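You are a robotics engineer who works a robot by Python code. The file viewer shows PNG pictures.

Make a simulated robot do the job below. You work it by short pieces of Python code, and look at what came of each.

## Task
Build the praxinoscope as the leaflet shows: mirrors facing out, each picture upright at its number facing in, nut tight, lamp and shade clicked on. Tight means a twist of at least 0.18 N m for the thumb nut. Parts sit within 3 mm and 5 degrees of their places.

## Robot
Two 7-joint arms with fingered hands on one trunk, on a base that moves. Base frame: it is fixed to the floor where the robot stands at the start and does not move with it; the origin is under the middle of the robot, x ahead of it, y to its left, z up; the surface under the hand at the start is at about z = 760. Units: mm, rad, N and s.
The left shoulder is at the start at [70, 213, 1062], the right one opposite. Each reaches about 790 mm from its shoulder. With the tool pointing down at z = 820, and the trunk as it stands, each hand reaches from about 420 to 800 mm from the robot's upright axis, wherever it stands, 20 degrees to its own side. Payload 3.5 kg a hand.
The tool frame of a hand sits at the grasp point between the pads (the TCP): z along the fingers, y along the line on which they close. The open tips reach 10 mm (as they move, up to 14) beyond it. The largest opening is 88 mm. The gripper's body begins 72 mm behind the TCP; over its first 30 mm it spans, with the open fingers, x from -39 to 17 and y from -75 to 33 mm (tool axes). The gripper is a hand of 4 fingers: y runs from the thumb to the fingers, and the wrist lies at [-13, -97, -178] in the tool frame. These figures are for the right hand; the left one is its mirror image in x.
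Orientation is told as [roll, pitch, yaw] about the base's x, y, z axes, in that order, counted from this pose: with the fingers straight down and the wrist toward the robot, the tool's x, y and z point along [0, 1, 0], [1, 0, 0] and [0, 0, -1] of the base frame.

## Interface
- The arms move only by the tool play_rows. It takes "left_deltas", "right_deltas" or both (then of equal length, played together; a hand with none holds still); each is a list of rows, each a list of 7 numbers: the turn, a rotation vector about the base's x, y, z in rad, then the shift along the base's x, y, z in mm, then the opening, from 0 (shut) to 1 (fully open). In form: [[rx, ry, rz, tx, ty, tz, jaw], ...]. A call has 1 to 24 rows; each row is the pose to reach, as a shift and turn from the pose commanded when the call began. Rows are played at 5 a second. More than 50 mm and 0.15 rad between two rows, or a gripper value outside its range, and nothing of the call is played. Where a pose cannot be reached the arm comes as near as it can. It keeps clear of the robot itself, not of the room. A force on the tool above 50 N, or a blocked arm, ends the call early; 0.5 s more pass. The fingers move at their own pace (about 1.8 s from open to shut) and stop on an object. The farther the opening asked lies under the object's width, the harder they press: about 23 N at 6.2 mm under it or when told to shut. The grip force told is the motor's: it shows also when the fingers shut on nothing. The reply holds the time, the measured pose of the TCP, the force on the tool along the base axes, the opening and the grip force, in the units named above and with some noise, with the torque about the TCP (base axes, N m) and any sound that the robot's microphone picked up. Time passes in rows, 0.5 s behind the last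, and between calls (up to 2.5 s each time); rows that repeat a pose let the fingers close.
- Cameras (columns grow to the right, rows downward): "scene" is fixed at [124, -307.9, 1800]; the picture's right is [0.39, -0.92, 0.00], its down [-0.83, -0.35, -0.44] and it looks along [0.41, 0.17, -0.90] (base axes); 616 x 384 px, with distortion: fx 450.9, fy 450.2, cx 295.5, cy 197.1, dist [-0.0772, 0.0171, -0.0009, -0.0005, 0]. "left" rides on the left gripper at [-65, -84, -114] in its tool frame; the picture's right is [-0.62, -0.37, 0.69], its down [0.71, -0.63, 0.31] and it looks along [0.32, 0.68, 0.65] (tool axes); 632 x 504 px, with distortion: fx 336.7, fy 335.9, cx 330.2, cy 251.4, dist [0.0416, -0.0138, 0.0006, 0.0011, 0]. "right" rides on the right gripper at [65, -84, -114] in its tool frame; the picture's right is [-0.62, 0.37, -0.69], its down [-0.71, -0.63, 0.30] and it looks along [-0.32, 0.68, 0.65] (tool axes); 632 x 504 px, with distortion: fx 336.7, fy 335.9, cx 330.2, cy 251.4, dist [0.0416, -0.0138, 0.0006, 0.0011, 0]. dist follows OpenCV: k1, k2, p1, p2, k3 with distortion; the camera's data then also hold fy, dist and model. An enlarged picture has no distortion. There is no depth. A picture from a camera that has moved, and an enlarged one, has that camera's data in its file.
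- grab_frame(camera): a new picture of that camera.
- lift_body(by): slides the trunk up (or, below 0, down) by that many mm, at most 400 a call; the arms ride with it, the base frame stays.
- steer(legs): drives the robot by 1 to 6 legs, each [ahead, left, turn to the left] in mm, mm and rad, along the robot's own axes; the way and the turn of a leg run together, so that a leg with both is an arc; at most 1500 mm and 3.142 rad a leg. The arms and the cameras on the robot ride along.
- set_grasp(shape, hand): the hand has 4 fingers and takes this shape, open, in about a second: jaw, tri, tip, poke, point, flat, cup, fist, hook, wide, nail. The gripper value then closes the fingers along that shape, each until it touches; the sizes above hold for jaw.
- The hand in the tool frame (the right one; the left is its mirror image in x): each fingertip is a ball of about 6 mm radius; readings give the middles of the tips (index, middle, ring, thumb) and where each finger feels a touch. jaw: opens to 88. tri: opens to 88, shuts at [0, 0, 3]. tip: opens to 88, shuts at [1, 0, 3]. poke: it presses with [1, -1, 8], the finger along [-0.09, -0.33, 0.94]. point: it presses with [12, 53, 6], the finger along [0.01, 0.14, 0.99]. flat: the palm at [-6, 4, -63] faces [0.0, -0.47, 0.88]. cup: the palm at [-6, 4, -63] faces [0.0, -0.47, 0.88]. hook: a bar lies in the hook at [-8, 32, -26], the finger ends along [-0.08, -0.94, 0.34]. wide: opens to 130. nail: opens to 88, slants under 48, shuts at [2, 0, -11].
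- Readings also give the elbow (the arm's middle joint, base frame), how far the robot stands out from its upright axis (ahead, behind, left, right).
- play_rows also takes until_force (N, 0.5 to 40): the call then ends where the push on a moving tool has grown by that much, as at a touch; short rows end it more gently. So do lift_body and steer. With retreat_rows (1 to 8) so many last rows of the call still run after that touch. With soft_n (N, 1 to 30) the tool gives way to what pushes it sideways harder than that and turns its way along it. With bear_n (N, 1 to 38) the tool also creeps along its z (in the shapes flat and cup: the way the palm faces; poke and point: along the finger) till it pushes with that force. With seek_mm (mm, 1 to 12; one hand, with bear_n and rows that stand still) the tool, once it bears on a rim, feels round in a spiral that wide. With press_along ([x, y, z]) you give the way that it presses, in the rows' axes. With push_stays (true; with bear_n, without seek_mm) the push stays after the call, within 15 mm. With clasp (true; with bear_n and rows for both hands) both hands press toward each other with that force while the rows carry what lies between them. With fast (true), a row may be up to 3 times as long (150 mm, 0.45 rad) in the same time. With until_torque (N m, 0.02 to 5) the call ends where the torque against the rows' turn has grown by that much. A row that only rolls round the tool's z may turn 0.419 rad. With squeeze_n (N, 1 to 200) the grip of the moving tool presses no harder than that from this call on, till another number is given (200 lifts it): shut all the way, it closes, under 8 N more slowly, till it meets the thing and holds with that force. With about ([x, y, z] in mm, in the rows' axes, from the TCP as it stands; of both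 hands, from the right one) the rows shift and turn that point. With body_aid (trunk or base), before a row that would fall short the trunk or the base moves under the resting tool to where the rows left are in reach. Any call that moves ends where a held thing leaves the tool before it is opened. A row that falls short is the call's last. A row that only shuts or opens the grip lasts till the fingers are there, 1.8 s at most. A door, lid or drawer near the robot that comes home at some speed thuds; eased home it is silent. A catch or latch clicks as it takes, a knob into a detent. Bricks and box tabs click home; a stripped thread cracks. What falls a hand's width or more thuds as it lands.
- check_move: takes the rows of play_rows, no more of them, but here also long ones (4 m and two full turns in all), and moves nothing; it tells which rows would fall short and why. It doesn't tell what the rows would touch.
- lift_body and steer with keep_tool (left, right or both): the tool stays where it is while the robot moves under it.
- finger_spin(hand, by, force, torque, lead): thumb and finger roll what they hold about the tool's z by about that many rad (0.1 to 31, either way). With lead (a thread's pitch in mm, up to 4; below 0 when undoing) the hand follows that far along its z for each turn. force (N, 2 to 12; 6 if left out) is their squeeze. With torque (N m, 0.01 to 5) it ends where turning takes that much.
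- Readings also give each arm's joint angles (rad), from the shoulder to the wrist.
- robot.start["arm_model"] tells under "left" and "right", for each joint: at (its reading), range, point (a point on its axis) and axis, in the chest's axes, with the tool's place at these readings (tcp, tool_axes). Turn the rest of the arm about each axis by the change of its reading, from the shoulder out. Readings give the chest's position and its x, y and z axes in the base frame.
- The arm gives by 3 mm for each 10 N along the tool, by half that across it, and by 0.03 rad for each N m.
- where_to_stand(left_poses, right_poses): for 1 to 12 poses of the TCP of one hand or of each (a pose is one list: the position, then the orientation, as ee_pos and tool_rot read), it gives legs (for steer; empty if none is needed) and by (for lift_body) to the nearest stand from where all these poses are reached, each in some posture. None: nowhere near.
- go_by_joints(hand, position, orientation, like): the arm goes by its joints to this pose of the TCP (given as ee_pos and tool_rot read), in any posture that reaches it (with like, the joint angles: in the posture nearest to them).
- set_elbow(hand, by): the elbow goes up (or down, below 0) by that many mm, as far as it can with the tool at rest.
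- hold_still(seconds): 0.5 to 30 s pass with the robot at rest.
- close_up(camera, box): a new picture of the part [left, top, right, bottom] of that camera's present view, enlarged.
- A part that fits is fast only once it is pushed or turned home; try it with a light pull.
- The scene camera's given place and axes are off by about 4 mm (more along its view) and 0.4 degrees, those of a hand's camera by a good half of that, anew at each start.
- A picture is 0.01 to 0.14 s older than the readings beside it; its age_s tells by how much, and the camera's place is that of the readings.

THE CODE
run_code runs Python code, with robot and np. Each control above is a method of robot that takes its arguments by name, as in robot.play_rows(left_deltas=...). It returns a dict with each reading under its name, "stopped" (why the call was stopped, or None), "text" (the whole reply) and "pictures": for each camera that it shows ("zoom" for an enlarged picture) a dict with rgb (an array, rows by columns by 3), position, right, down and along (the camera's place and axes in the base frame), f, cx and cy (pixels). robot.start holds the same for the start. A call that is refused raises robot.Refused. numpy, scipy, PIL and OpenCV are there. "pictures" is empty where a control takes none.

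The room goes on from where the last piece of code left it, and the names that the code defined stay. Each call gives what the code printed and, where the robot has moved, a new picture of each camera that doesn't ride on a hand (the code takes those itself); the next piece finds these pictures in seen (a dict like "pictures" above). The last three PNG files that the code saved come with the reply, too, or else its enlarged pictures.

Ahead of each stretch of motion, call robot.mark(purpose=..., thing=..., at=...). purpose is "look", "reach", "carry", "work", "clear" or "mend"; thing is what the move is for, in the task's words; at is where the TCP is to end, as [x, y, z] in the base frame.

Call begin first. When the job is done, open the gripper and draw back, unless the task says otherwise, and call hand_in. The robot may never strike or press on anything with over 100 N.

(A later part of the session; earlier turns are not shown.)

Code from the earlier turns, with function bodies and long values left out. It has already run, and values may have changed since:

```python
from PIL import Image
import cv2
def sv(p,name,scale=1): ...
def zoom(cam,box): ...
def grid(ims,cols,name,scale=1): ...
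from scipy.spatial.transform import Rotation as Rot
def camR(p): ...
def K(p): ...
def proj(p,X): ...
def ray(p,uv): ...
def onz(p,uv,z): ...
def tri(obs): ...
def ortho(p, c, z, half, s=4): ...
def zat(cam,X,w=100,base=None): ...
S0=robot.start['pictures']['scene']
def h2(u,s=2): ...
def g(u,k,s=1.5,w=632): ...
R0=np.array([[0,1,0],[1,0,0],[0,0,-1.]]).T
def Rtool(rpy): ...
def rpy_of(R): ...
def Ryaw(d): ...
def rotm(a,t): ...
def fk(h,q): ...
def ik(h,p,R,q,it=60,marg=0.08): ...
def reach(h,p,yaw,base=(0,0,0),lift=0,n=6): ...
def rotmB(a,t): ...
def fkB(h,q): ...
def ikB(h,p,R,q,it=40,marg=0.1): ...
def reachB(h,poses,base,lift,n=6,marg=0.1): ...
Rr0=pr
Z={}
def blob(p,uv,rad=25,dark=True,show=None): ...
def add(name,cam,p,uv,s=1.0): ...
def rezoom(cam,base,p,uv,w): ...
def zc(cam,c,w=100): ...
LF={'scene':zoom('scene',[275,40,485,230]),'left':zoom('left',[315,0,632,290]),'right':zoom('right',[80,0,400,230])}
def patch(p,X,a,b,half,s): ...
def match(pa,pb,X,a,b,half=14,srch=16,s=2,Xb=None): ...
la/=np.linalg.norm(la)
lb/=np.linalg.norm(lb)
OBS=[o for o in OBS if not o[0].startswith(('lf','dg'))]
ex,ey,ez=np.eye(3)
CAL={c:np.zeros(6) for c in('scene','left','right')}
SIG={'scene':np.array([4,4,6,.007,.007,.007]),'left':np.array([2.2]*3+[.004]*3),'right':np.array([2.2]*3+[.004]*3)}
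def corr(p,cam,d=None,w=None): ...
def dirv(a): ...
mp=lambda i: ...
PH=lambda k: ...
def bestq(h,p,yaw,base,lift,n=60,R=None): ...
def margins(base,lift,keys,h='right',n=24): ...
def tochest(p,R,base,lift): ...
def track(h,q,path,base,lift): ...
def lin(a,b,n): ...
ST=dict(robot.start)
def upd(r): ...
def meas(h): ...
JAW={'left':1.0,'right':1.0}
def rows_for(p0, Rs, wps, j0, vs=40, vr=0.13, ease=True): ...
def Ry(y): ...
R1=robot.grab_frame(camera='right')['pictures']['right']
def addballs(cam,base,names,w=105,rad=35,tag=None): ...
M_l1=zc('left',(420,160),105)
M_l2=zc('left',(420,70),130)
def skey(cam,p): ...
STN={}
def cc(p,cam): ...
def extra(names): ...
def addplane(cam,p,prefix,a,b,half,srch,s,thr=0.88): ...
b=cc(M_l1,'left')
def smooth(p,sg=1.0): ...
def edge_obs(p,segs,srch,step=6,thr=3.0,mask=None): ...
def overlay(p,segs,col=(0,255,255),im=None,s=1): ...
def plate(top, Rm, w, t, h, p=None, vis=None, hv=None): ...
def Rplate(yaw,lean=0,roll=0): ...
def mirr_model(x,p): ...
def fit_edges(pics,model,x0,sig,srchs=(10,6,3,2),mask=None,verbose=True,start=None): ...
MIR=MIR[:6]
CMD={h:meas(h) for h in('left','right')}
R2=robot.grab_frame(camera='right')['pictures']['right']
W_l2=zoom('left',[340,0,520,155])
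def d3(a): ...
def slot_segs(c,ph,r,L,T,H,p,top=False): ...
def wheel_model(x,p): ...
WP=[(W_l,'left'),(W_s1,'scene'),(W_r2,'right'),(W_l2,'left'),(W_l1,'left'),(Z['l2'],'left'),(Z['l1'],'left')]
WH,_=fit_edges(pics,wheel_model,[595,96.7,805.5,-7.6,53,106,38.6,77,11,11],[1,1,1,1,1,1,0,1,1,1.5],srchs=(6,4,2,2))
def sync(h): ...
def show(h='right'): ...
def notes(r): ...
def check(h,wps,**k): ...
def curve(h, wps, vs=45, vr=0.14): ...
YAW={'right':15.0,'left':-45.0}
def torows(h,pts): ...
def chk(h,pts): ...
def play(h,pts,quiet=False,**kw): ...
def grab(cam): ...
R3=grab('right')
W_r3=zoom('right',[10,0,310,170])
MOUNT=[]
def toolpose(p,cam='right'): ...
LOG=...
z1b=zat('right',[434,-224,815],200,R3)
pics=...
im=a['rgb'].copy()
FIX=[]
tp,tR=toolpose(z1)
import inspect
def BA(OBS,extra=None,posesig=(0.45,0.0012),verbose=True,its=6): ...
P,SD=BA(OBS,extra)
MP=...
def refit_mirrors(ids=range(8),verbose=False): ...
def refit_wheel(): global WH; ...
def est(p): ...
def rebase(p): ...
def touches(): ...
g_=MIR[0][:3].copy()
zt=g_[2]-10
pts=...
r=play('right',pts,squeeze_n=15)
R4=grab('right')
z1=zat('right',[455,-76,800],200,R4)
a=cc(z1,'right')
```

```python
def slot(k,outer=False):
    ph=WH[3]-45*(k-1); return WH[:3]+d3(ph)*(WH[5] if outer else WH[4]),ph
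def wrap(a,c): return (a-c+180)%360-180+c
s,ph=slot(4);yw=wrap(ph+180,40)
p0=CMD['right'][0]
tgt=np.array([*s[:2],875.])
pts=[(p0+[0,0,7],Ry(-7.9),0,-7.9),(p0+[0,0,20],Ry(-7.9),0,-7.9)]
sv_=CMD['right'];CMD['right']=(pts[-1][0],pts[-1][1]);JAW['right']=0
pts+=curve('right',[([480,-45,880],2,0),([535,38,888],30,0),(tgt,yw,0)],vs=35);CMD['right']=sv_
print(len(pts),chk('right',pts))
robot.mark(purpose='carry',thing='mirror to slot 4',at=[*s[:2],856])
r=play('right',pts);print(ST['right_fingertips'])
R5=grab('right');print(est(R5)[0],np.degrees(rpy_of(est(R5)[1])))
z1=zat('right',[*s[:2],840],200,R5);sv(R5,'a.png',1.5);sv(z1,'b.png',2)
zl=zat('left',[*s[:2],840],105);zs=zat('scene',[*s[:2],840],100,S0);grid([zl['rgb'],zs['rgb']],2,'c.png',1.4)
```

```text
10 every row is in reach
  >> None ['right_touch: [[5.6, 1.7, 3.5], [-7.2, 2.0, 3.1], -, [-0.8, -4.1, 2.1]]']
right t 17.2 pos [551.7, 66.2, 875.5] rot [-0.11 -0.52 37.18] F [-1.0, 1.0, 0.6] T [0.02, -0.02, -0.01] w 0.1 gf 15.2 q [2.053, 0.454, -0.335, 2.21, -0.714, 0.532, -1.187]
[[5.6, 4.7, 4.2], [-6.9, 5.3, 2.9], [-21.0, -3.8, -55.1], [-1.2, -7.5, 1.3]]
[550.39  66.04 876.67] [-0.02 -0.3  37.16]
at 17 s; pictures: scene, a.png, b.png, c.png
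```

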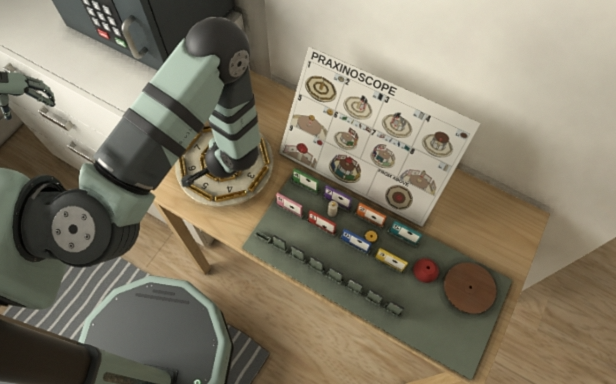

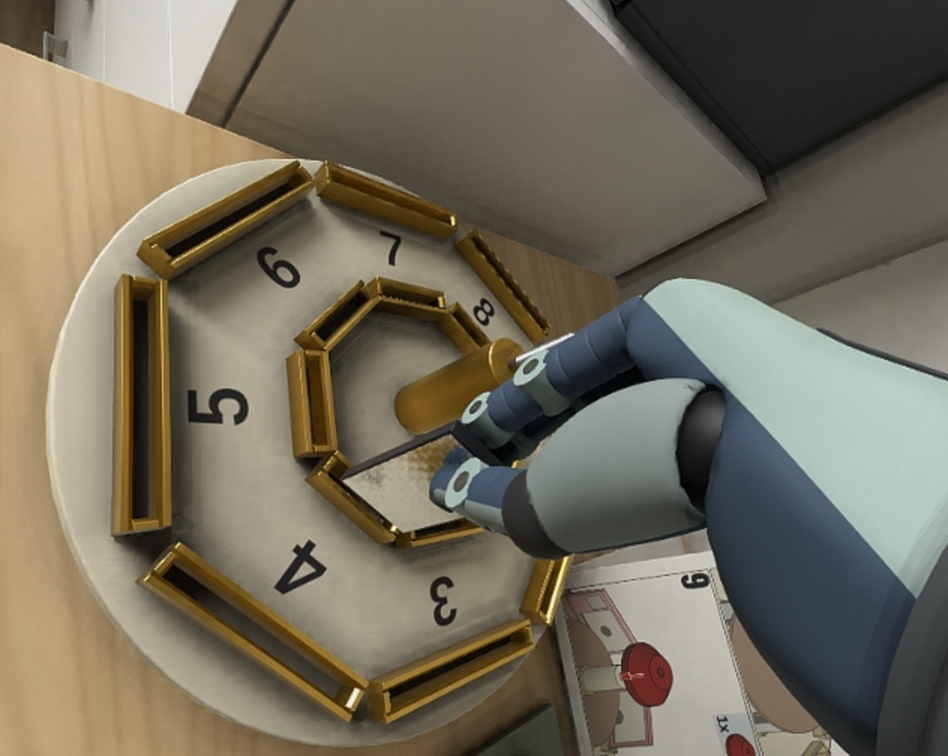

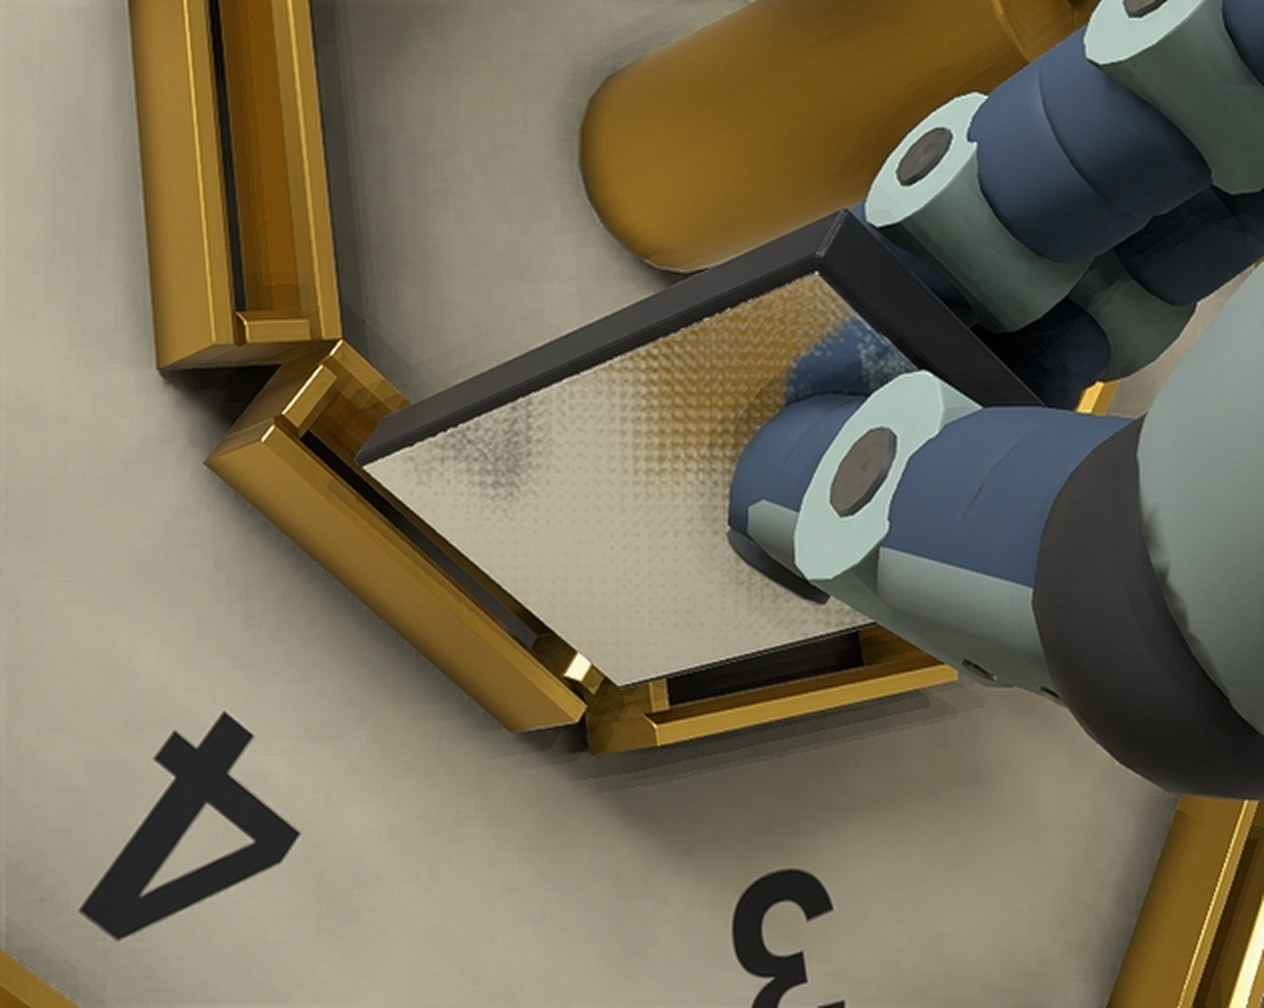

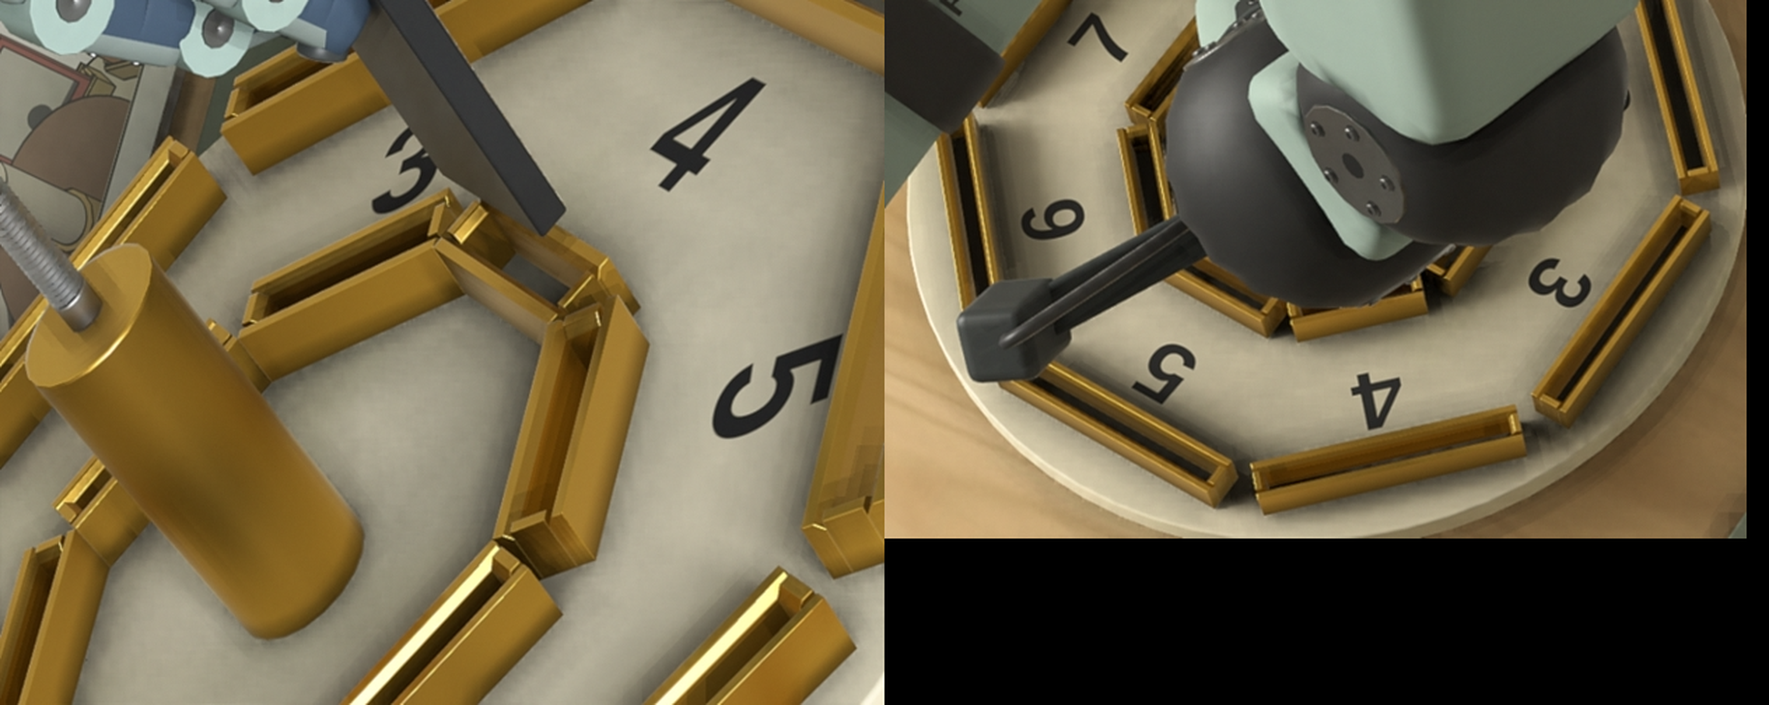

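```python
W_r5=zoom('right',[20,90,400,504])
print(addplane('right',W_r5,'dg',ex,ey,10,4,3,0.85))
P,SD=BA(OBS,extra)
from matplotlib.path import Path as MPath
def nrm(p,U): return (np.array(U,float)-[p['cx'],p['cy']])/p['f']
THUMB=MPath(nrm(z1,h2([(715,480),(750,400),(850,375),(920,355),(995,390),(1500,300),(1500,900),(1150,810),(1000,705),(850,635),(710,560)])))
FING=MPath(nrm(z1,h2([(835,205),(870,150),(960,70),(1100,-20),(1500,-200),(1500,400),(1050,410),(960,310),(870,235)])))
def isright(p): return p.get('cam')=='right'
_cc=cc
def cc(p,cam):
    q=corr(p,cam,None,STN.get(skey(cam,p)));q['cam']=cam;return q
def handmask(p,X,U):
    if not isright(p): return np.zeros(len(U),bool)
    c=(X-p['position'])@camR(p).T;n=c[:,:2]/c[:,2:]
    return THUMB.contains_points(n)|FING.contains_points(n)
def box_segs(bot,Rm,w,t,h,p,inset=None,z0=0.):
    # bot: centre of bottom face. Rm columns: n (away from the face), u, up. Only silhouette edges, plus the face's inset rectangle
    n,u,z=Rm.T;c=lambda a,b,d:bot+n*a*t/2+u*b*w/2+z*d;E=p['position']
    vis={('n',a):(E-c(a,0,0))@(n*a)>0 for a in(-1,1)};vis.update({('u',b):(E-c(0,b,0))@(u*b)>0 for b in(-1,1)})
    vis[('z',0)]=(E-bot)@z<0;vis[('z',h)]=(E-c(0,0,h))@z>0
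    face=inset is not None and vis[('n',-1)];S=[]
    for a in(-1,1):
        for b in(-1,1): S.append((c(a,b,z0),c(a,b,h)) if vis[('n',a)]!=vis[('u',b)] and not(face and a==-1) else None)
    for d in(0,h):
        ok=d>0 or z0==0
        for a in(-1,1): S.append((c(a,-1,d),c(a,1,d)) if ok and vis[('n',a)]!=vis[('z',d)] and not(face and a==-1) else None)
        for b in(-1,1): S.append((c(-1,b,d),c(1,b,d)) if ok and vis[('u',b)]!=vis[('z',d)] else None)
    i=inset or 0;f=lambda b,d:bot-n*t/2+u*b*(w/2-i)+z*d
    S+=[(f(-1,max(i,z0)),f(-1,h-i)),(f(1,max(i,z0)),f(1,h-i)),(f(-1,i),f(1,i)) if z0==0 else None,(f(-1,h-i),f(1,h-i))] if face else [None]*4
    return S
def held_model(x,p): return box_segs(x[:3],Rplate(*x[3:6]),x[6],x[7],x[8],p,x[9])
def locate(pics,cam,mask=handmask,freeyaw=False,verbose=True,model=None):
    # station correction of one hand camera against the wheel model
    key=skey(cam,pics[0]);base=[cc(p,cam) for p in pics];c0=base[0]['position'];model=model or wheel_model
    def mod(x,p):
        w=WH.copy();w[3]+=x[6];Rr=Rot.from_rotvec(np.radians(x[3:6])).as_matrix()
        return [None if s is None else ((s[0]-c0)@Rr+c0-x[:3],(s[1]-c0)@Rr+c0-x[:3],*s[2:]) for s in model(w,p)]
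    x,sd=fit_edges(base,mod,np.zeros(7),[.6,.6,.6,.08,.08,.08,3 if freeyaw else 0],srchs=(10,5,3),mask=mask,verbose=verbose)
    STN[key]=STN.get(key,np.zeros(6))+np.r_[x[:3],np.radians(x[3:6])]
    return x
WP.append((W_r5,'right'));refit_wheel()
locate([W_r5,z1],'right');locate([zl,W_l2],'left') if skey('left',zl)==skey('left',W_l2) else locate([zl],'left')
a,b=cc(z1,'right'),cc(zl,'left');tp,tR=est(R5)
x0=[*(tp+tR@[0,1.5,51.5]),yw,-3,0,31.1,5.15,60,0.4]
xm,_=fit_edges([a,b],held_model,x0,[3,3,3,3,4,3,.3,.15,1,.3],srchs=(20,12,6,3,2),mask=handmask)
xm1,_=fit_edges([a],held_model,xm,[3,3,3,3,4,3,0,0,0,0],srchs=(6,3,2),mask=handmask)
print('slot',slot(4),'tool',tp)
grid([overlay(p,wheel_model(WH,p),(255,0,255),overlay(p,held_model(xm,p),s=1.5),s=1.5) for p in(a,b)],2,'a.png')
```

```text
5
scene [ 4.73 -4.12 -1.38] [-0.44 -0.6  -0.19] +- [1.32 1.55 0.96] [0.08 0.07 0.06]
left [-1.28 -2.39 -2.54] [-0.09 -0.1   0.03] +- [0.68 0.64 0.82] [0.07 0.07 0.06]
right [0.02 1.56 2.71] [-0.07  0.02 -0.07] +- [0.44 0.42 0.88] [0.07 0.06 0.06]
median r 0.17 bad [] fix [ 0.11  0.42  0.13 -0.83]
station rms 0.31 0.00082
Traceback (most recent call last):
  File "code38", line 5, in <module>
    from matplotlib.path import Path as MPath
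ModuleNotFoundError: No module named 'matplotlib'
at 17 s; pictures: 164_zoom.png
```

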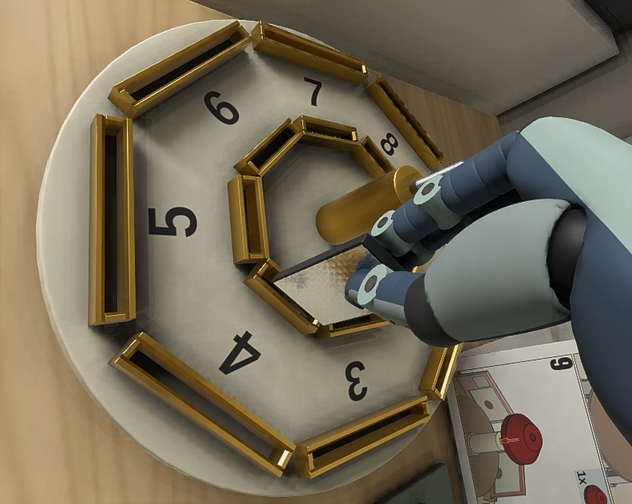

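```python
class MPath:
    def __init__(s,v): s.v=np.array(v,float)
    def contains_points(s,q):
        a=s.v;b=np.roll(a,1,0);x=q[:,:1];y=q[:,1:]
        return (((a[:,1]>y)!=(b[:,1]>y))&(x<(b[:,0]-a[:,0])*(y-a[:,1])/(b[:,1]-a[:,1]+1e-12)+a[:,0])).sum(1)%2==1
def nrm(p,U): return (np.array(U,float)-[p['cx'],p['cy']])/p['f']
THUMB=MPath(nrm(z1,h2([(715,480),(750,400),(850,375),(920,355),(995,390),(1500,300),(1500,900),(1150,810),(1000,705),(850,635),(710,560)])))
FING=MPath(nrm(z1,h2([(835,205),(870,150),(960,70),(1100,-20),(1500,-200),(1500,400),(1050,410),(960,310),(870,235)])))
def isright(p): return p.get('cam')=='right'
def cc(p,cam):
    q=corr(p,cam,None,STN.get(skey(cam,p)));q['cam']=cam;return q
def handmask(p,X,U):
    if not isright(p): return np.zeros(len(U),bool)
    c=(X-p['position'])@camR(p).T;n=c[:,:2]/c[:,2:]
    return THUMB.contains_points(n)|FING.contains_points(n)
def box_segs(bot,Rm,w,t,h,p,inset=None,z0=0.):
    n,u,z=Rm.T;c=lambda a,b,d:bot+n*a*t/2+u*b*w/2+z*d;E=p['position']
    vis={('n',a):(E-c(a,0,0))@(n*a)>0 for a in(-1,1)};vis.update({('u',b):(E-c(0,b,0))@(u*b)>0 for b in(-1,1)})
    vis[('z',0)]=(E-bot)@z<0;vis[('z',h)]=(E-c(0,0,h))@z>0
    face=inset is not None and vis[('n',-1)];S=[]
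    for a in(-1,1):
        for b in(-1,1): S.append((c(a,b,z0),c(a,b,h)) if vis[('n',a)]!=vis[('u',b)] and not(face and a==-1) else None)
    for d in(0,h):
        ok=d>0 or z0==0
        for a in(-1,1): S.append((c(a,-1,d),c(a,1,d)) if ok and vis[('n',a)]!=vis[('z',d)] and not(face and a==-1) else None)
        for b in(-1,1): S.append((c(-1,b,d),c(1,b,d)) if ok and vis[('u',b)]!=vis[('z',d)] else None)
    i=inset or 0;f=lambda b,d:bot-n*t/2+u*b*(w/2-i)+z*d
    S+=[(f(-1,max(i,z0)),f(-1,h-i)),(f(1,max(i,z0)),f(1,h-i)),(f(-1,i),f(1,i)) if z0==0 else None,(f(-1,h-i),f(1,h-i))] if face else [None]*4
    return S
def held_model(x,p): return box_segs(x[:3],Rplate(*x[3:6]),x[6],x[7],x[8],p,x[9])
def locate(pics,cam,mask=handmask,freeyaw=False,verbose=True,model=None):
    key=skey(cam,pics[0]);base=[cc(p,cam) for p in pics];c0=base[0]['position'];model=model or wheel_model
    def mod(x,p):
        w=WH.copy();w[3]+=x[6];Rr=Rot.from_rotvec(np.radians(x[3:6])).as_matrix()
        return [None if s is None else ((s[0]-c0-x[:3])@Rr+c0,(s[1]-c0-x[:3])@Rr+c0,*s[2:]) for s in model(w,p)]
    x,sd=fit_edges(base,mod,np.zeros(7),[.6,.6,.6,.08,.08,.08,3 if freeyaw else 0],srchs=(10,5,3),mask=mask,verbose=verbose)
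    STN[key]=STN.get(key,np.zeros(6))+np.r_[x[:3],np.radians(x[3:6])]
    return x
WP.append((W_r5,'right'));refit_wheel()
locate([W_r5,z1],'right');locate([zl],'left')
a,b=cc(z1,'right'),cc(zl,'left');tp,tR=est(R5)
x0=[*(tp+tR@[0,1.5,51.5]),yw,-3,0,31.1,5.15,60,0.4]
xm,_=fit_edges([a,b],held_model,x0,[3,3,3,3,4,3,.3,.15,1,.3],srchs=(20,12,6,3,2),mask=handmask)
xm1,_=fit_edges([a],held_model,xm,[3,3,3,3,4,3,0,0,0,0],srchs=(6,3,2),mask=handmask)
print('slot',slot(4),'tool',tp)
grid([overlay(p,wheel_model(WH,p),(255,0,255),overlay(p,held_model(xm,p),s=1.5),s=1.5) for p in(a,b)],2,'a.png')
```

```text
fit [595.1   96.85 806.18  -7.88  53.   105.96  38.6   77.16  12.42   9.12] sd [0.04 0.03 0.06 0.03 0.03 0.03 0.14 0.08 0.14] n 1459 med 0.13
fit [ 0.09  0.11 -0.22 -0.03  0.02  0.    0.  ] sd [0.18 0.23 0.22 0.05 0.06 0.05] n 344 med 0.12
fit [-1.04 -0.03 -0.17 -0.08 -0.02 -0.09  0.  ] sd [0.39 0.41 0.48 0.04 0.05 0.05] n 217 med 0.2
fit [550.86  61.86 825.3   37.43   1.45  -1.9   31.27   5.16  61.01   0.63] sd [0.09 0.06 0.18 0.23 0.2  0.16 0.17 0.1  0.33 0.07] n 149 med 0.09
fit [550.41  61.89 826.03  37.84   1.22  -1.99  31.27   5.16  61.01   0.63] sd [0.32 0.06 0.51 0.26 0.17 0.13] n 124 med 0.05
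slot (array([552.84,  64.87, 806.18]), np.float64(-142.88275176437176)) tool [550.91  65.82 876.36]
at 17 s; pictures: a.png
```

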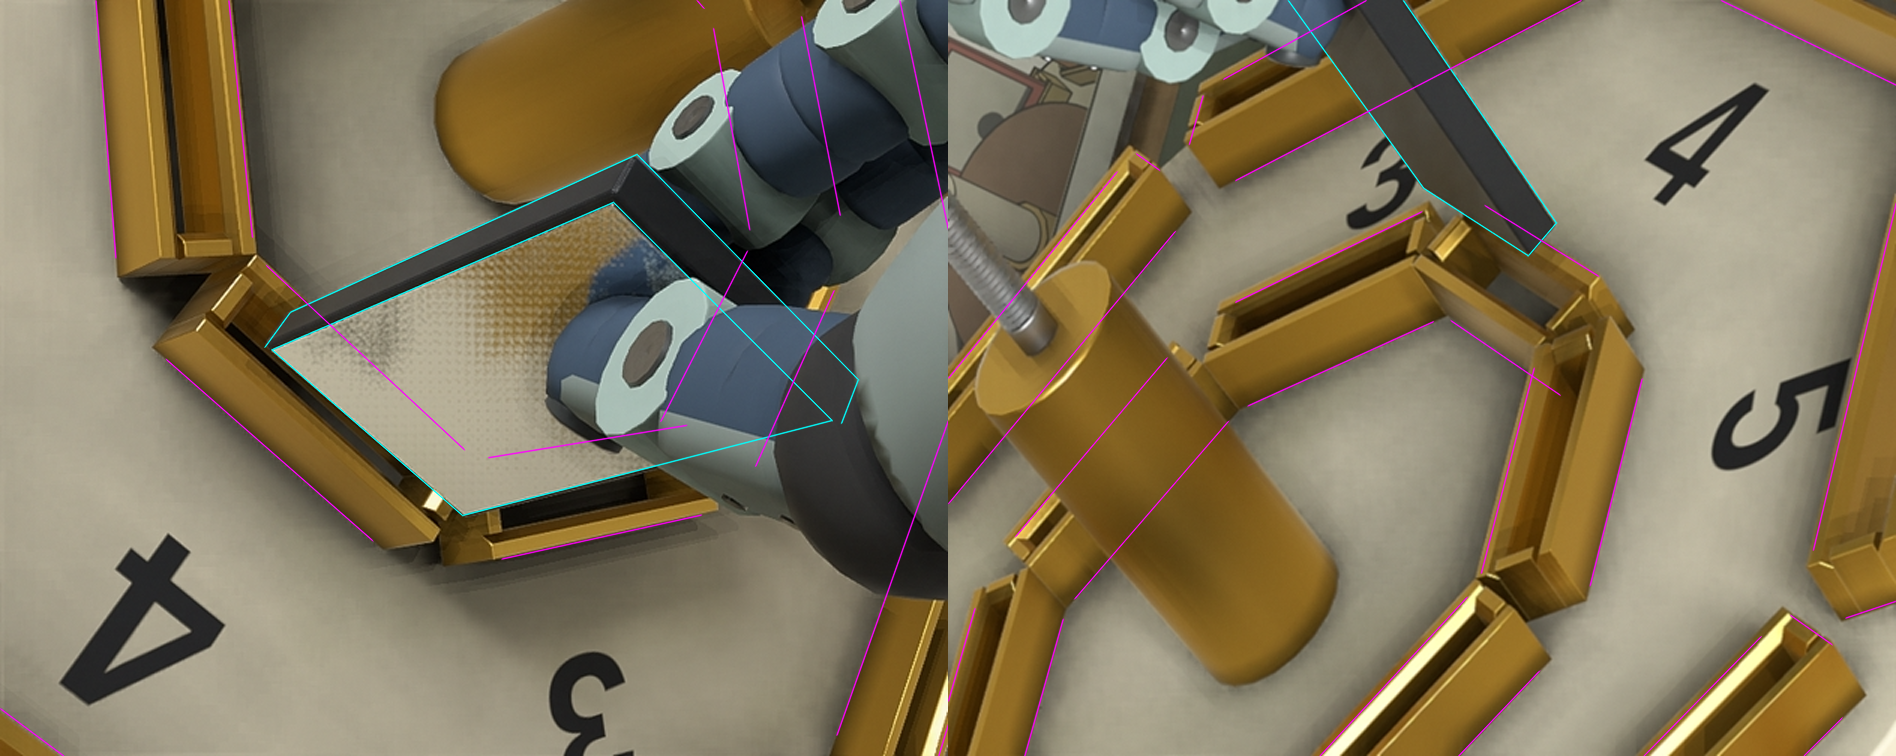

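```python
def aligned(xm,tp,tR,bot,yaw,jaw=0.):
    # tool pose that puts the held plate upright with its foot at bot
    D=Rplate(yaw)@Rplate(*xm[3:6]).T
    return (np.array(bot)+D@(tp-xm[:3]),D@tR,jaw,yaw)
MD=[31.25,5.15,60.8,0.6]
def look_held(xguess,k,outer=False,useleft=True,dims=None,model=None,w=200,srch=(16,8,4,2),sig=(2.5,2.5,1.0,2,3,3),name='a.png'):
    s,ph=slot(k,outer);Rp=grab('right');mid=np.array(xguess[:3])+[0,0,18]
    zr=zat('right',mid,w,Rp);wr=zoom('right',[20,90,400,504])
    xs=locate([wr,zr],'right',freeyaw=True,verbose=False)
    pics=[cc(zr,'right')]
    if useleft:
        zl=zat('left',mid,105);xl=locate([zl],'left',verbose=False);pics.append(cc(zl,'left'))
    tp,tR=est(Rp)
    return pics,tp,tR,xs,Rp
CMD['right']=(tp,tR)
s,ph=slot(4);yw=wrap(ph+180,40)
w1=aligned(xm,tp,tR,[*s[:2],822],yw);w2=aligned(xm,tp,tR,[*s[:2],818.8],yw)
r=play('right',[w1,w2])
pics,tp,tR,xs,Rp=look_held([*s[:2],819],4);print(xs,tp,w2[0])
xm,_=fit_edges(pics,held_model,[*s[:2],818.8,yw,0,0,*MD],[2,2,2,2,2,2,0,0,0,0],srchs=(12,6,3,2),mask=handmask)
print(xm[:3]-s)
grid([overlay(p,held_model(xm,p),s=1.3) for p in pics],2,'a.png')
```

```text
>> None ['right_touch: [[4.1, 1.5, 3.9], [-7.3, 2.6, 2.7], -, [-0.8, -2.1, 1.9]]']
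right t 17.9 pos [553.6, 66.1, 870.4] rot [ 1.66 -1.89 36.67] F [-0.3, -0.1, -1.0] T [0.02, -0.02, 0.01] w 0.1 gf 15.0 q [2.018, 0.492, -0.325, 2.173, -0.752, 0.513, -1.206]
[-0.37  0.37  1.26 -0.05 -0.01  0.02  0.07] [554.01  66.24 869.76] [552.9   66.71 869.98]
fit [553.56  64.18 818.85  38.27   0.7    0.24  31.25   5.15  60.8    0.6 ] sd [0.08 0.06 0.09 0.17 0.1  0.14] n 140 med 0.11
[ 0.72 -0.69 12.67]
at 18 s; pictures: scene, a.png
```

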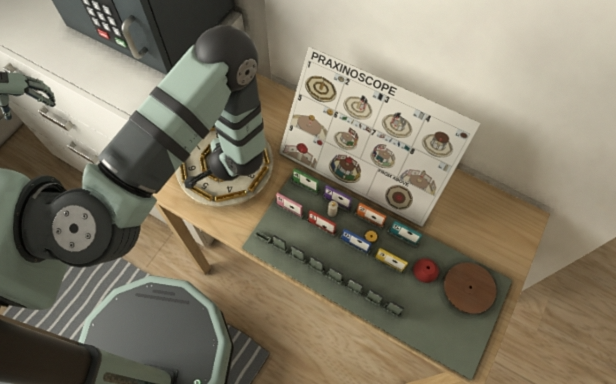

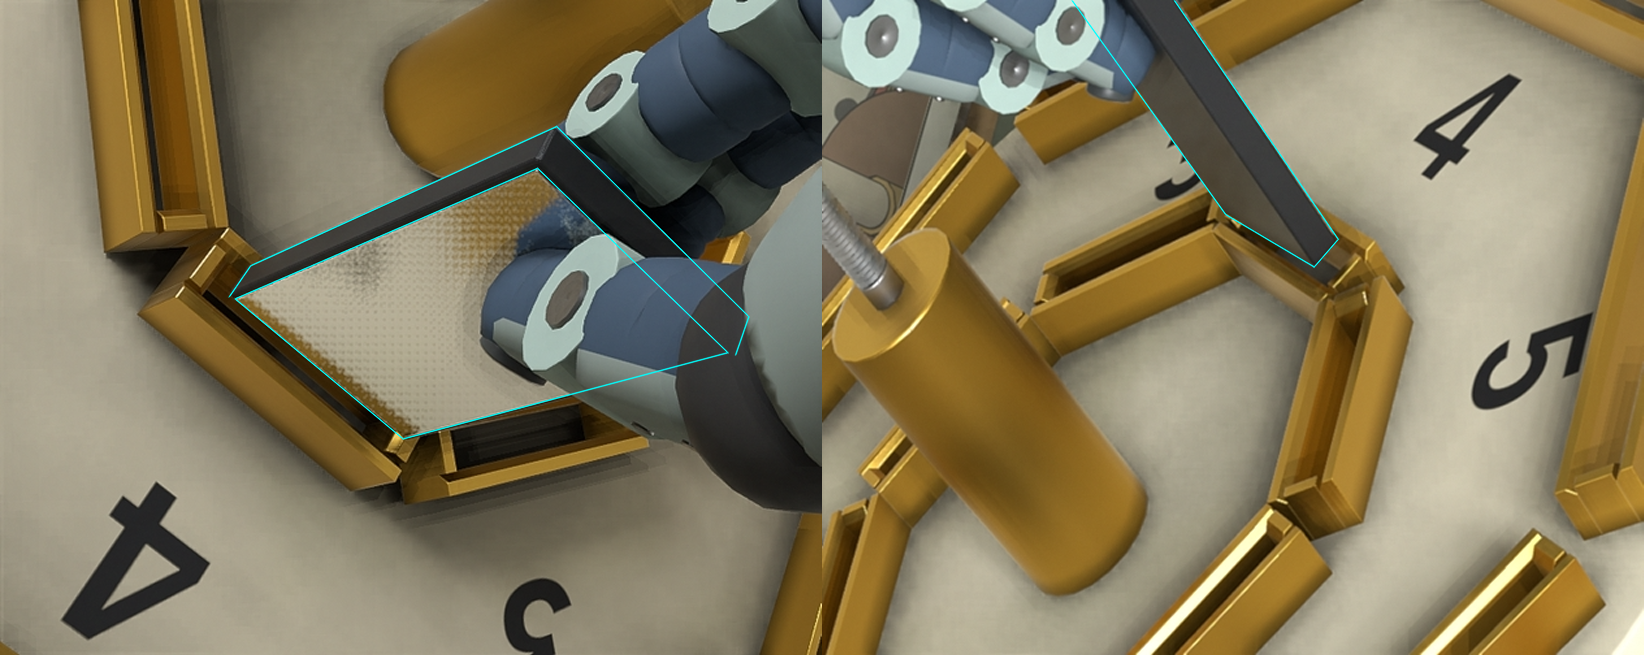

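```python
CMD['right']=(tp,tR)
pts=[aligned(xm,tp,tR,[*s[:2],z],yw) for z in(817.8,815.8,813.3,810.8,808.6,807.2,806.2,805.4,804.6)]
r=play('right',pts,until_force=3)
pics,tp,tR,xs,Rp=look_held([*s[:2],807],4);print(xs,tp)
def seat_model(x,p): return box_segs(x[:3],Rplate(*x[3:6]),x[6],x[7],x[8],p,x[9],z0=17.)
xm,_=fit_edges(pics,seat_model,[*s[:2],806.2,yw,0,0,*MD],[2,2,2,2,2,2,0,0,0,0],srchs=(12,6,3,2),mask=handmask)
print(xm[:3]-s)
grid([overlay(p,seat_model(xm,p),s=1.3) for p in pics],2,'a.png')
```

```text
>> None ['right_touch: [[3.7, 0.9, 3.8], [-6.5, 1.9, 2.6], -, [-0.6, -2.9, 1.7]]']
right t 19.9 pos [553.1, 67.6, 856.7] rot [ 1.49 -2.41 35.64] F [0.3, -0.2, 1.0] T [0.01, -0.03, -0.01] w 0.1 gf 15.2 q [1.957, 0.511, -0.293, 2.15, -0.768, 0.552, -1.222]
[ 0.79 -0.45 -0.01 -0.1   0.01 -0.03  0.  ] [552.29  67.4  856.72]
fit [552.27  65.07 806.08  37.29   0.26  -0.05  31.25   5.15  60.8    0.6 ] sd [0.18 0.09 0.15 0.23 0.21 0.2 ] n 106 med 0.11
[-0.57  0.2  -0.1 ]
at 20 s; pictures: scene, a.png
```

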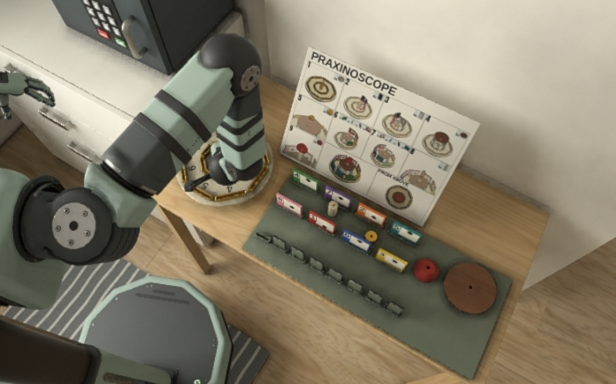

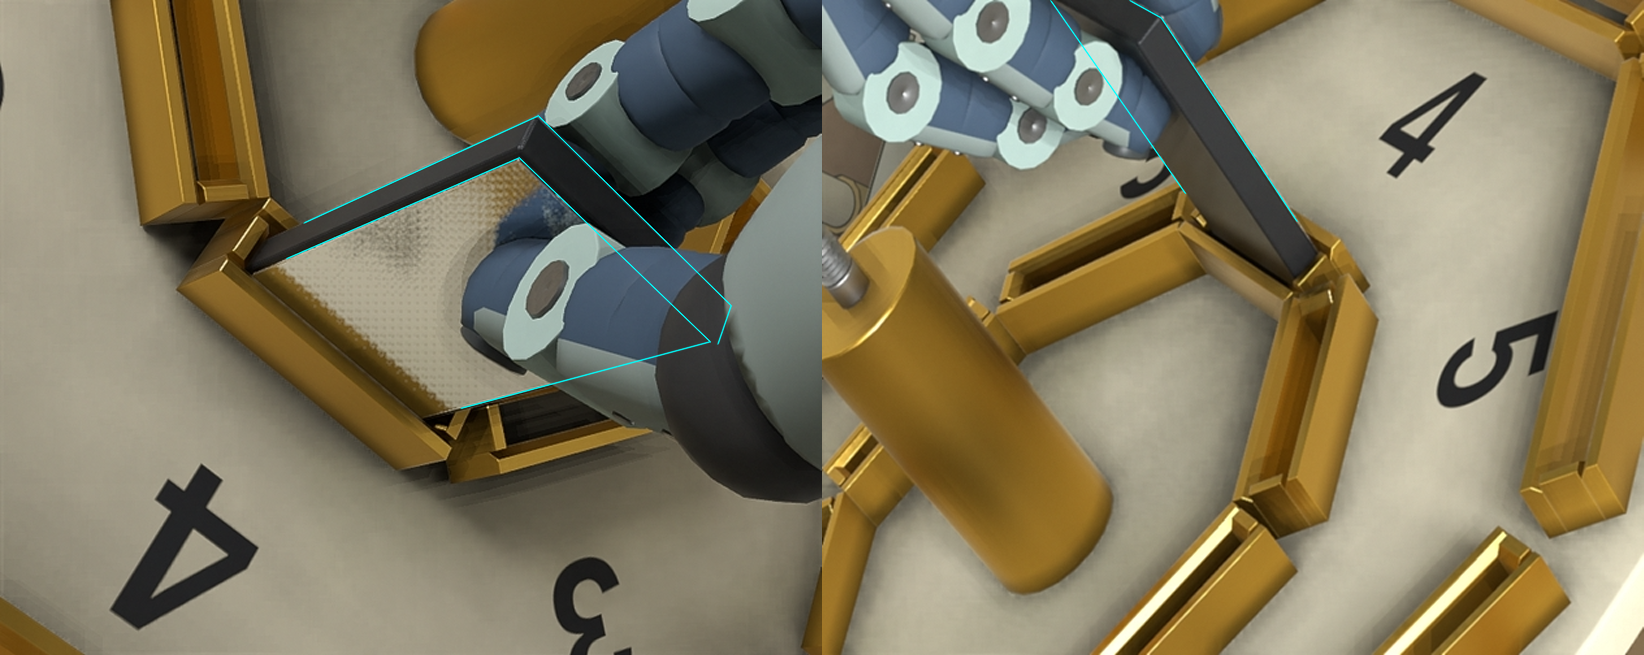

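```python
p0,Rs=CMD['right']
robot.mark(purpose='work',thing='mirror in slot 4',at=list(map(float,p0-[0,0,2])))
r=play('right',[(p0-[0,0,d],Rs,0.,yw) for d in(.8,1.6,2.4,3.2)],until_force=4)
pics,tp,tR,xs,Rp=look_held([*s[:2],807],4);print(xs,tp)
xm,_=fit_edges(pics,seat_model,[*s[:2],806.2,yw,0,0,*MD],[2,2,2,2,2,2,0,0,0,0],srchs=(12,6,3,2),mask=handmask)
print(xm[:3]-s)
```

```text
>> stopped in row 4 (right hand): the force on the tool changed by as much as was asked; the commanded pose now lies on the row's line, as far along as the tool got ['right_touch: [[3.8, 0.4, 4.6], [-8.1, 1.5, 2.7], -, [-2.4, -4.0, 2.4]]', "stopped in row 4 (right hand): the force on the tool changed by as much as was asked; the commanded pose now lies on the row's line, as far along as the tool got"]
right t 21.2 pos [553.1, 67.4, 856.7] rot [ 1.49 -2.41 35.64] F [0.0, 0.4, 0.7] T [0.0, 0.02, 0.01] w 0.1 gf 14.6 q [1.958, 0.511, -0.293, 2.15, -0.766, 0.55, -1.22]
[ 0.84 -0.49  0.01 -0.1   0.01 -0.03 -0.05] [552.33  67.22 856.83]
fit [552.36  64.97 806.16  37.5   -0.12   0.09  31.25   5.15  60.8    0.6 ] sd [0.19 0.09 0.15 0.2  0.22 0.2 ] n 118 med 0.09
[-0.48  0.1  -0.02]
at 21 s; pictures: scene, 181_zoom.png, 182_zoom.png, 184_zoom.png
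```

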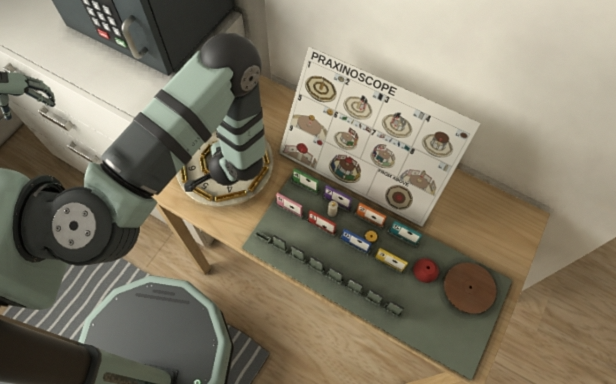

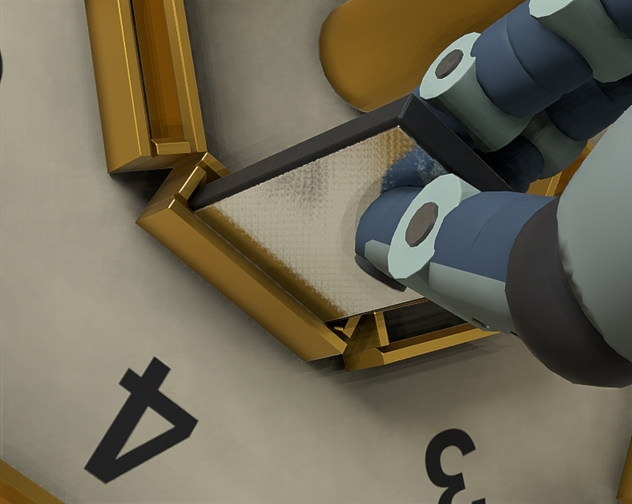

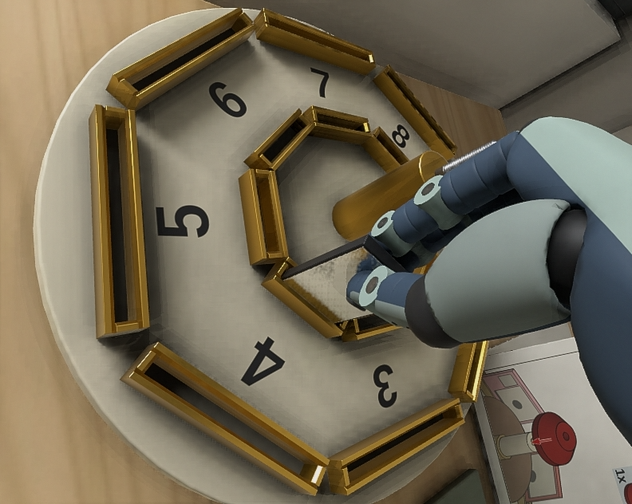

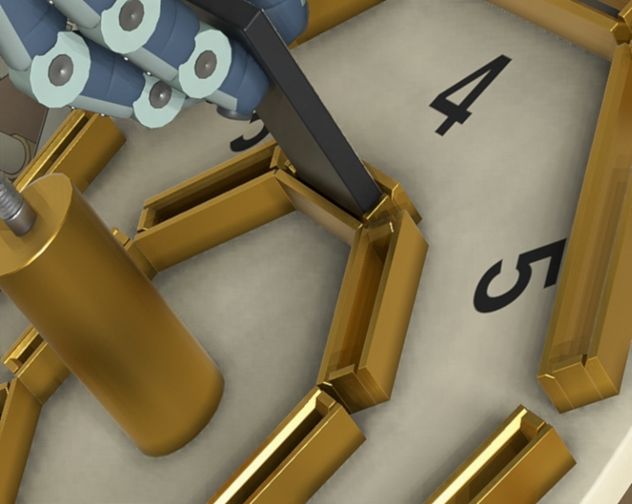

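```python
refit_mirrors(range(1,8))
def chain(h,pre,wps,**k):
    sv_=(CMD[h],YAW[h],JAW[h])
    if pre: CMD[h]=(np.array(pre[-1][0],float),pre[-1][1]);YAW[h]=pre[-1][3];JAW[h]=pre[-1][2]
    c=curve(h,wps,**k);CMD[h],YAW[h],JAW[h]=sv_
    return list(pre)+c
def untilt(R,y,f): return Rot.from_rotvec(f*Rot.from_matrix(Ry(y)@R.T).as_rotvec()).as_matrix()@R
def release(y,op=0.17,up=(9,24)):
    p0,Rs=CMD['right']
    return [(p0,Rs,op,y)]+[(p0+[0,0,d],untilt(Rs,y,(i+1)/len(up)*0.7),op,y) for i,d in enumerate(up)]
CMD['right']=(tp,tR)
g_=MIR[1][:3]
pts=chain('right',release(yw),[([525,20,890],25,0.2),([465,-100,868],-5,0.22),([g_[0]+1,g_[1],846],-7.9,0.22)])
print(len(pts),chk('right',pts))
robot.mark(purpose='clear',thing='mirror in slot 4',at=list(map(float,pts[2][0])))
r=play('right',pts[:1],quiet=True)
robot.mark(purpose='reach',thing='second mirror',at=[float(g_[0]),float(g_[1]),821.])
r=play('right',pts[1:])
def look_rack(x0,model,w=200,name='a.png',sig=(2,2,0,1,1,0),srchs=(14,7,3,2)):
    Rp=grab('right');z=zat('right',np.array(x0[:3])-[0,0,18],w,Rp);a=cc(z,'right')
    x,_=fit_edges([a],model,x0,list(sig)+[0]*(len(x0)-6),srchs=srchs,mask=handmask)
    return x,a,Rp
def rack_model(x,p): return box_segs(x[:3]-Rplate(*x[3:6])[:,2]*x[8],Rplate(*x[3:6]),x[6],x[7],x[8],p,x[9],z0=16.)
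x,a,Rp=look_rack([*g_,-7.9,0,0,*MD],rack_model);print(g_,est(Rp)[0])
def seated(k,outer=False,dims=None,model=None,cams=('left','scene'),verbose=True):
    s,ph=slot(k,outer);pics=[]
    for cam in cams:
        z=zat(cam,s+[0,0,30],105 if cam!='scene' else 100,S0 if cam=='scene' else None)
        if cam!='scene': locate([z],cam,verbose=False)
        pics.append(cc(z,cam))
    model=model or seat_model
    x,sd=fit_edges(pics,model,[*s,ph+(0 if outer else 180),0,0,*(dims or MD)],[.7,.7,.7,1.5,3,1,0,0,0,0],srchs=(10,5,3,2),verbose=False)
    if verbose: print('slot',k,'off',x[:3]-s,'yaw,lean,roll',x[3]-ph-(0 if outer else 180),x[4:6],'sd',sd[:6])
    return [overlay(p,model(x,p)) for p in pics]
grid([overlay(a,rack_model(x,a))]+seated(4),3,'a.png')
```

```text
11 every row is in reach
  >> None ['left_mean force: [-0.07, -0.05, 0.17]', 'right_mean force: [0.24, -0.01, 0.37]']
right t 25.9 pos [448.6, -127.0, 845.8] rot [ 0.06 -0.06 -8.08] F [0.4, 0.4, -0.7] T [0.01, -0.01, -0.02] w 20.2 gf 0.1 q [2.061, 1.079, -0.744, 2.264, -1.037, 0.719, -1.34]
fit [ 447.66 -125.73  831.12   -8.05   -0.14    0.     31.25    5.15   60.8     0.6 ] sd [0.09 0.1  0.34 0.32] n 72 med 0.1
[ 448.11 -125.51  831.12] [ 448.83 -126.89  845.94]
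slot 4 off [-0.13 -0.06  0.  ] yaw,lean,roll 0.21255492229110473 [ 0.05 -0.  ] sd [0.34 0.63 0.7  0.16 0.3  1.  ]
at 26 s; pictures: scene, a.png
```

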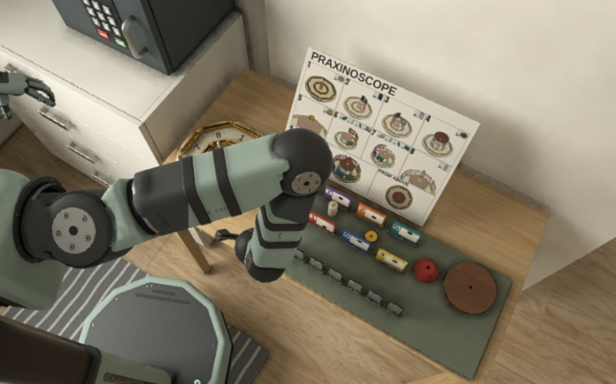

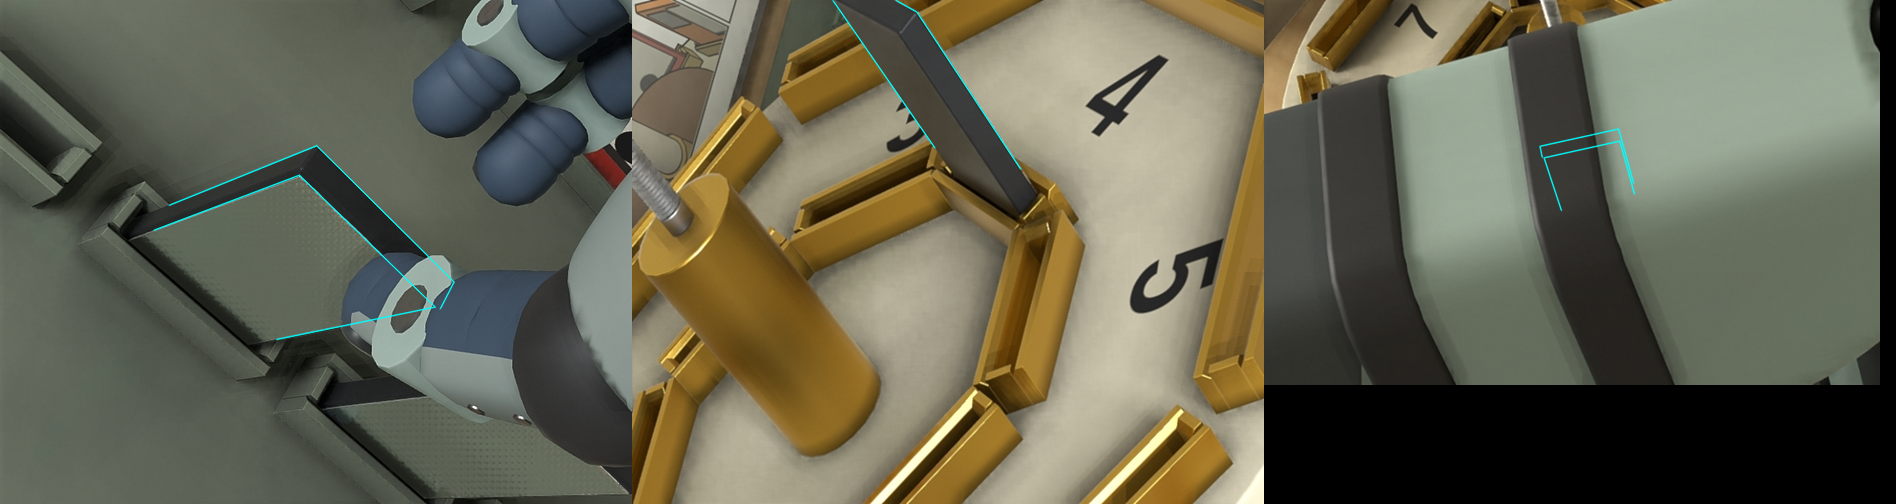

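```python
def pick_pts(x,Rp,depth=10,yoff=1.0,up=(7,20)):
    rebase(Rp);y=x[3] if abs(x[3]+7.9)<1.5 else -7.9;y=(y-7.9)/2
    g_=x[:3]+d3(y)*yoff;zt=x[2]-depth;q=lambda z,j:(np.array([g_[0],g_[1],z]),Ry(y),j,y)
    return [q(zt+13,0.2),q(zt+3,0.18),q(zt,0.16),q(zt,0.)],[q(zt+d,0.) for d in up]
def do_pick(x,Rp,what,place,wps,squeeze=10,vs=40,**k):
    a,b=pick_pts(x,Rp,**k)
    allp=chain('right',a+b,wps,vs=vs);t=chk('right',allp)
    if 'every row' not in t: print(t);return False
    robot.mark(purpose='reach',thing=what,at=list(map(float,a[-1][0])))
    r=play('right',a,squeeze_n=squeeze,quiet=True)
    if r['stopped'] or 'right_touch' not in r['text']: show();print('no grip');return False
    robot.mark(purpose='carry',thing=what+' to '+place,at=list(map(float,np.array(wps[-1][0])-[0,0,16])))
    r=play('right',allp[len(a):]);return not r['stopped']
def measure(k,outer=False,dims=None,model=None,hang=50.8,useleft=True,w=200,lean=0,name='a.png'):
    s,ph=slot(k,outer);dims=dims or MD;model=model or held_model
    tp,tR=CMD['right'];yw=wrap(ph+(0 if outer else 180),YAW['right'])
    pics,tp,tR,xs,Rp=look_held(tp+tR@[0,-1,hang],k,outer,useleft,w=w)
    best=None;Rm=tR@R0.T;e=Rot.from_matrix(Ryaw(-yw)@Rm).as_euler('yxz',degrees=True)
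    for l,ro in[(0,0),(2.5,0),(-2.5,0),(0,-2),(0,2)]:
        Rm=Rplate(yw+e[2],e[0]+l,e[1]+ro);x0=[*(tp+tR@[0,-1,3]-Rm[:,2]*(hang-3)),yw+e[2],e[0]+l,e[1]+ro,*dims]
        x,_=fit_edges(pics[:1],model,x0,[3,3,1.2,3,4,3]+[0]*len(dims),srchs=(14,7,3),mask=handmask,verbose=False)
        o=edge_obs(pics[0],model(x,pics[0]),1.5,mask=handmask);sc=sum(q[4] for q in o)
        if best is None or sc>best[0]: best=(sc,x)
    x1=best[1];print('one cam',x1[:3]-s,x1[3]-yw,x1[4:6],'score',round(best[0]),'station',xs)
    xm,_=fit_edges(pics,model,x1,[1,1,1,2,2,2]+[0]*len(dims),srchs=(5,3,2),mask=handmask,verbose=False)
    print('all cams',xm[:3]-s,xm[3]-yw,xm[4:6],'in hand',tR.T@(xm[:3]-tp))
    grid([overlay(p,model(xm,p),s=1.2) for p in pics],2,name)
    return xm,tp,tR,yw
s,ph=slot(3);yw=wrap(ph+180,80);o=d3(ph)
ok=do_pick(x,Rp,'second mirror','slot 3',[([480,-85,878],10,0),([*(s+o*50)[:2],888],yw-12,0),([*(s+o*15)[:2],878],yw,0),([*(s-o*1)[:2],872],yw,0)])
if ok: xm,tp,tR,yw=measure(3)
```

```text
>> None ['right_touch: [[6.9, 1.8, 2.5], [-7.2, 1.7, 3.4], -, [0.0, -2.7, 1.7]]']
  >> None ['right_touch: [[8.2, 3.5, 2.5], [-5.8, 2.0, 2.9], -, [-0.4, -3.5, 2.6]]']
right t 32.0 pos [587.0, 47.1, 870.5] rot [-0.17 -0.17 82.39] F [-0.4, 0.0, 0.2] T [0.01, -0.02, 0.02] w 0.2 gf 10.2 q [1.941, 0.405, -0.449, 1.723, -0.948, -0.197, -1.52]
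one cam [-2.13  1.56 14.76] -0.9797285666980571 [2.17 0.27] score 96 station [ 0.5   0.25 -0.99 -0.07 -0.02 -0.01 -0.26]
all cams [-1.94  1.75 14.34] -1.2468672668780698 [2.22 0.28] in hand [ 0.53 -2.24 50.  ]
at 32 s; pictures: scene, a.png
```

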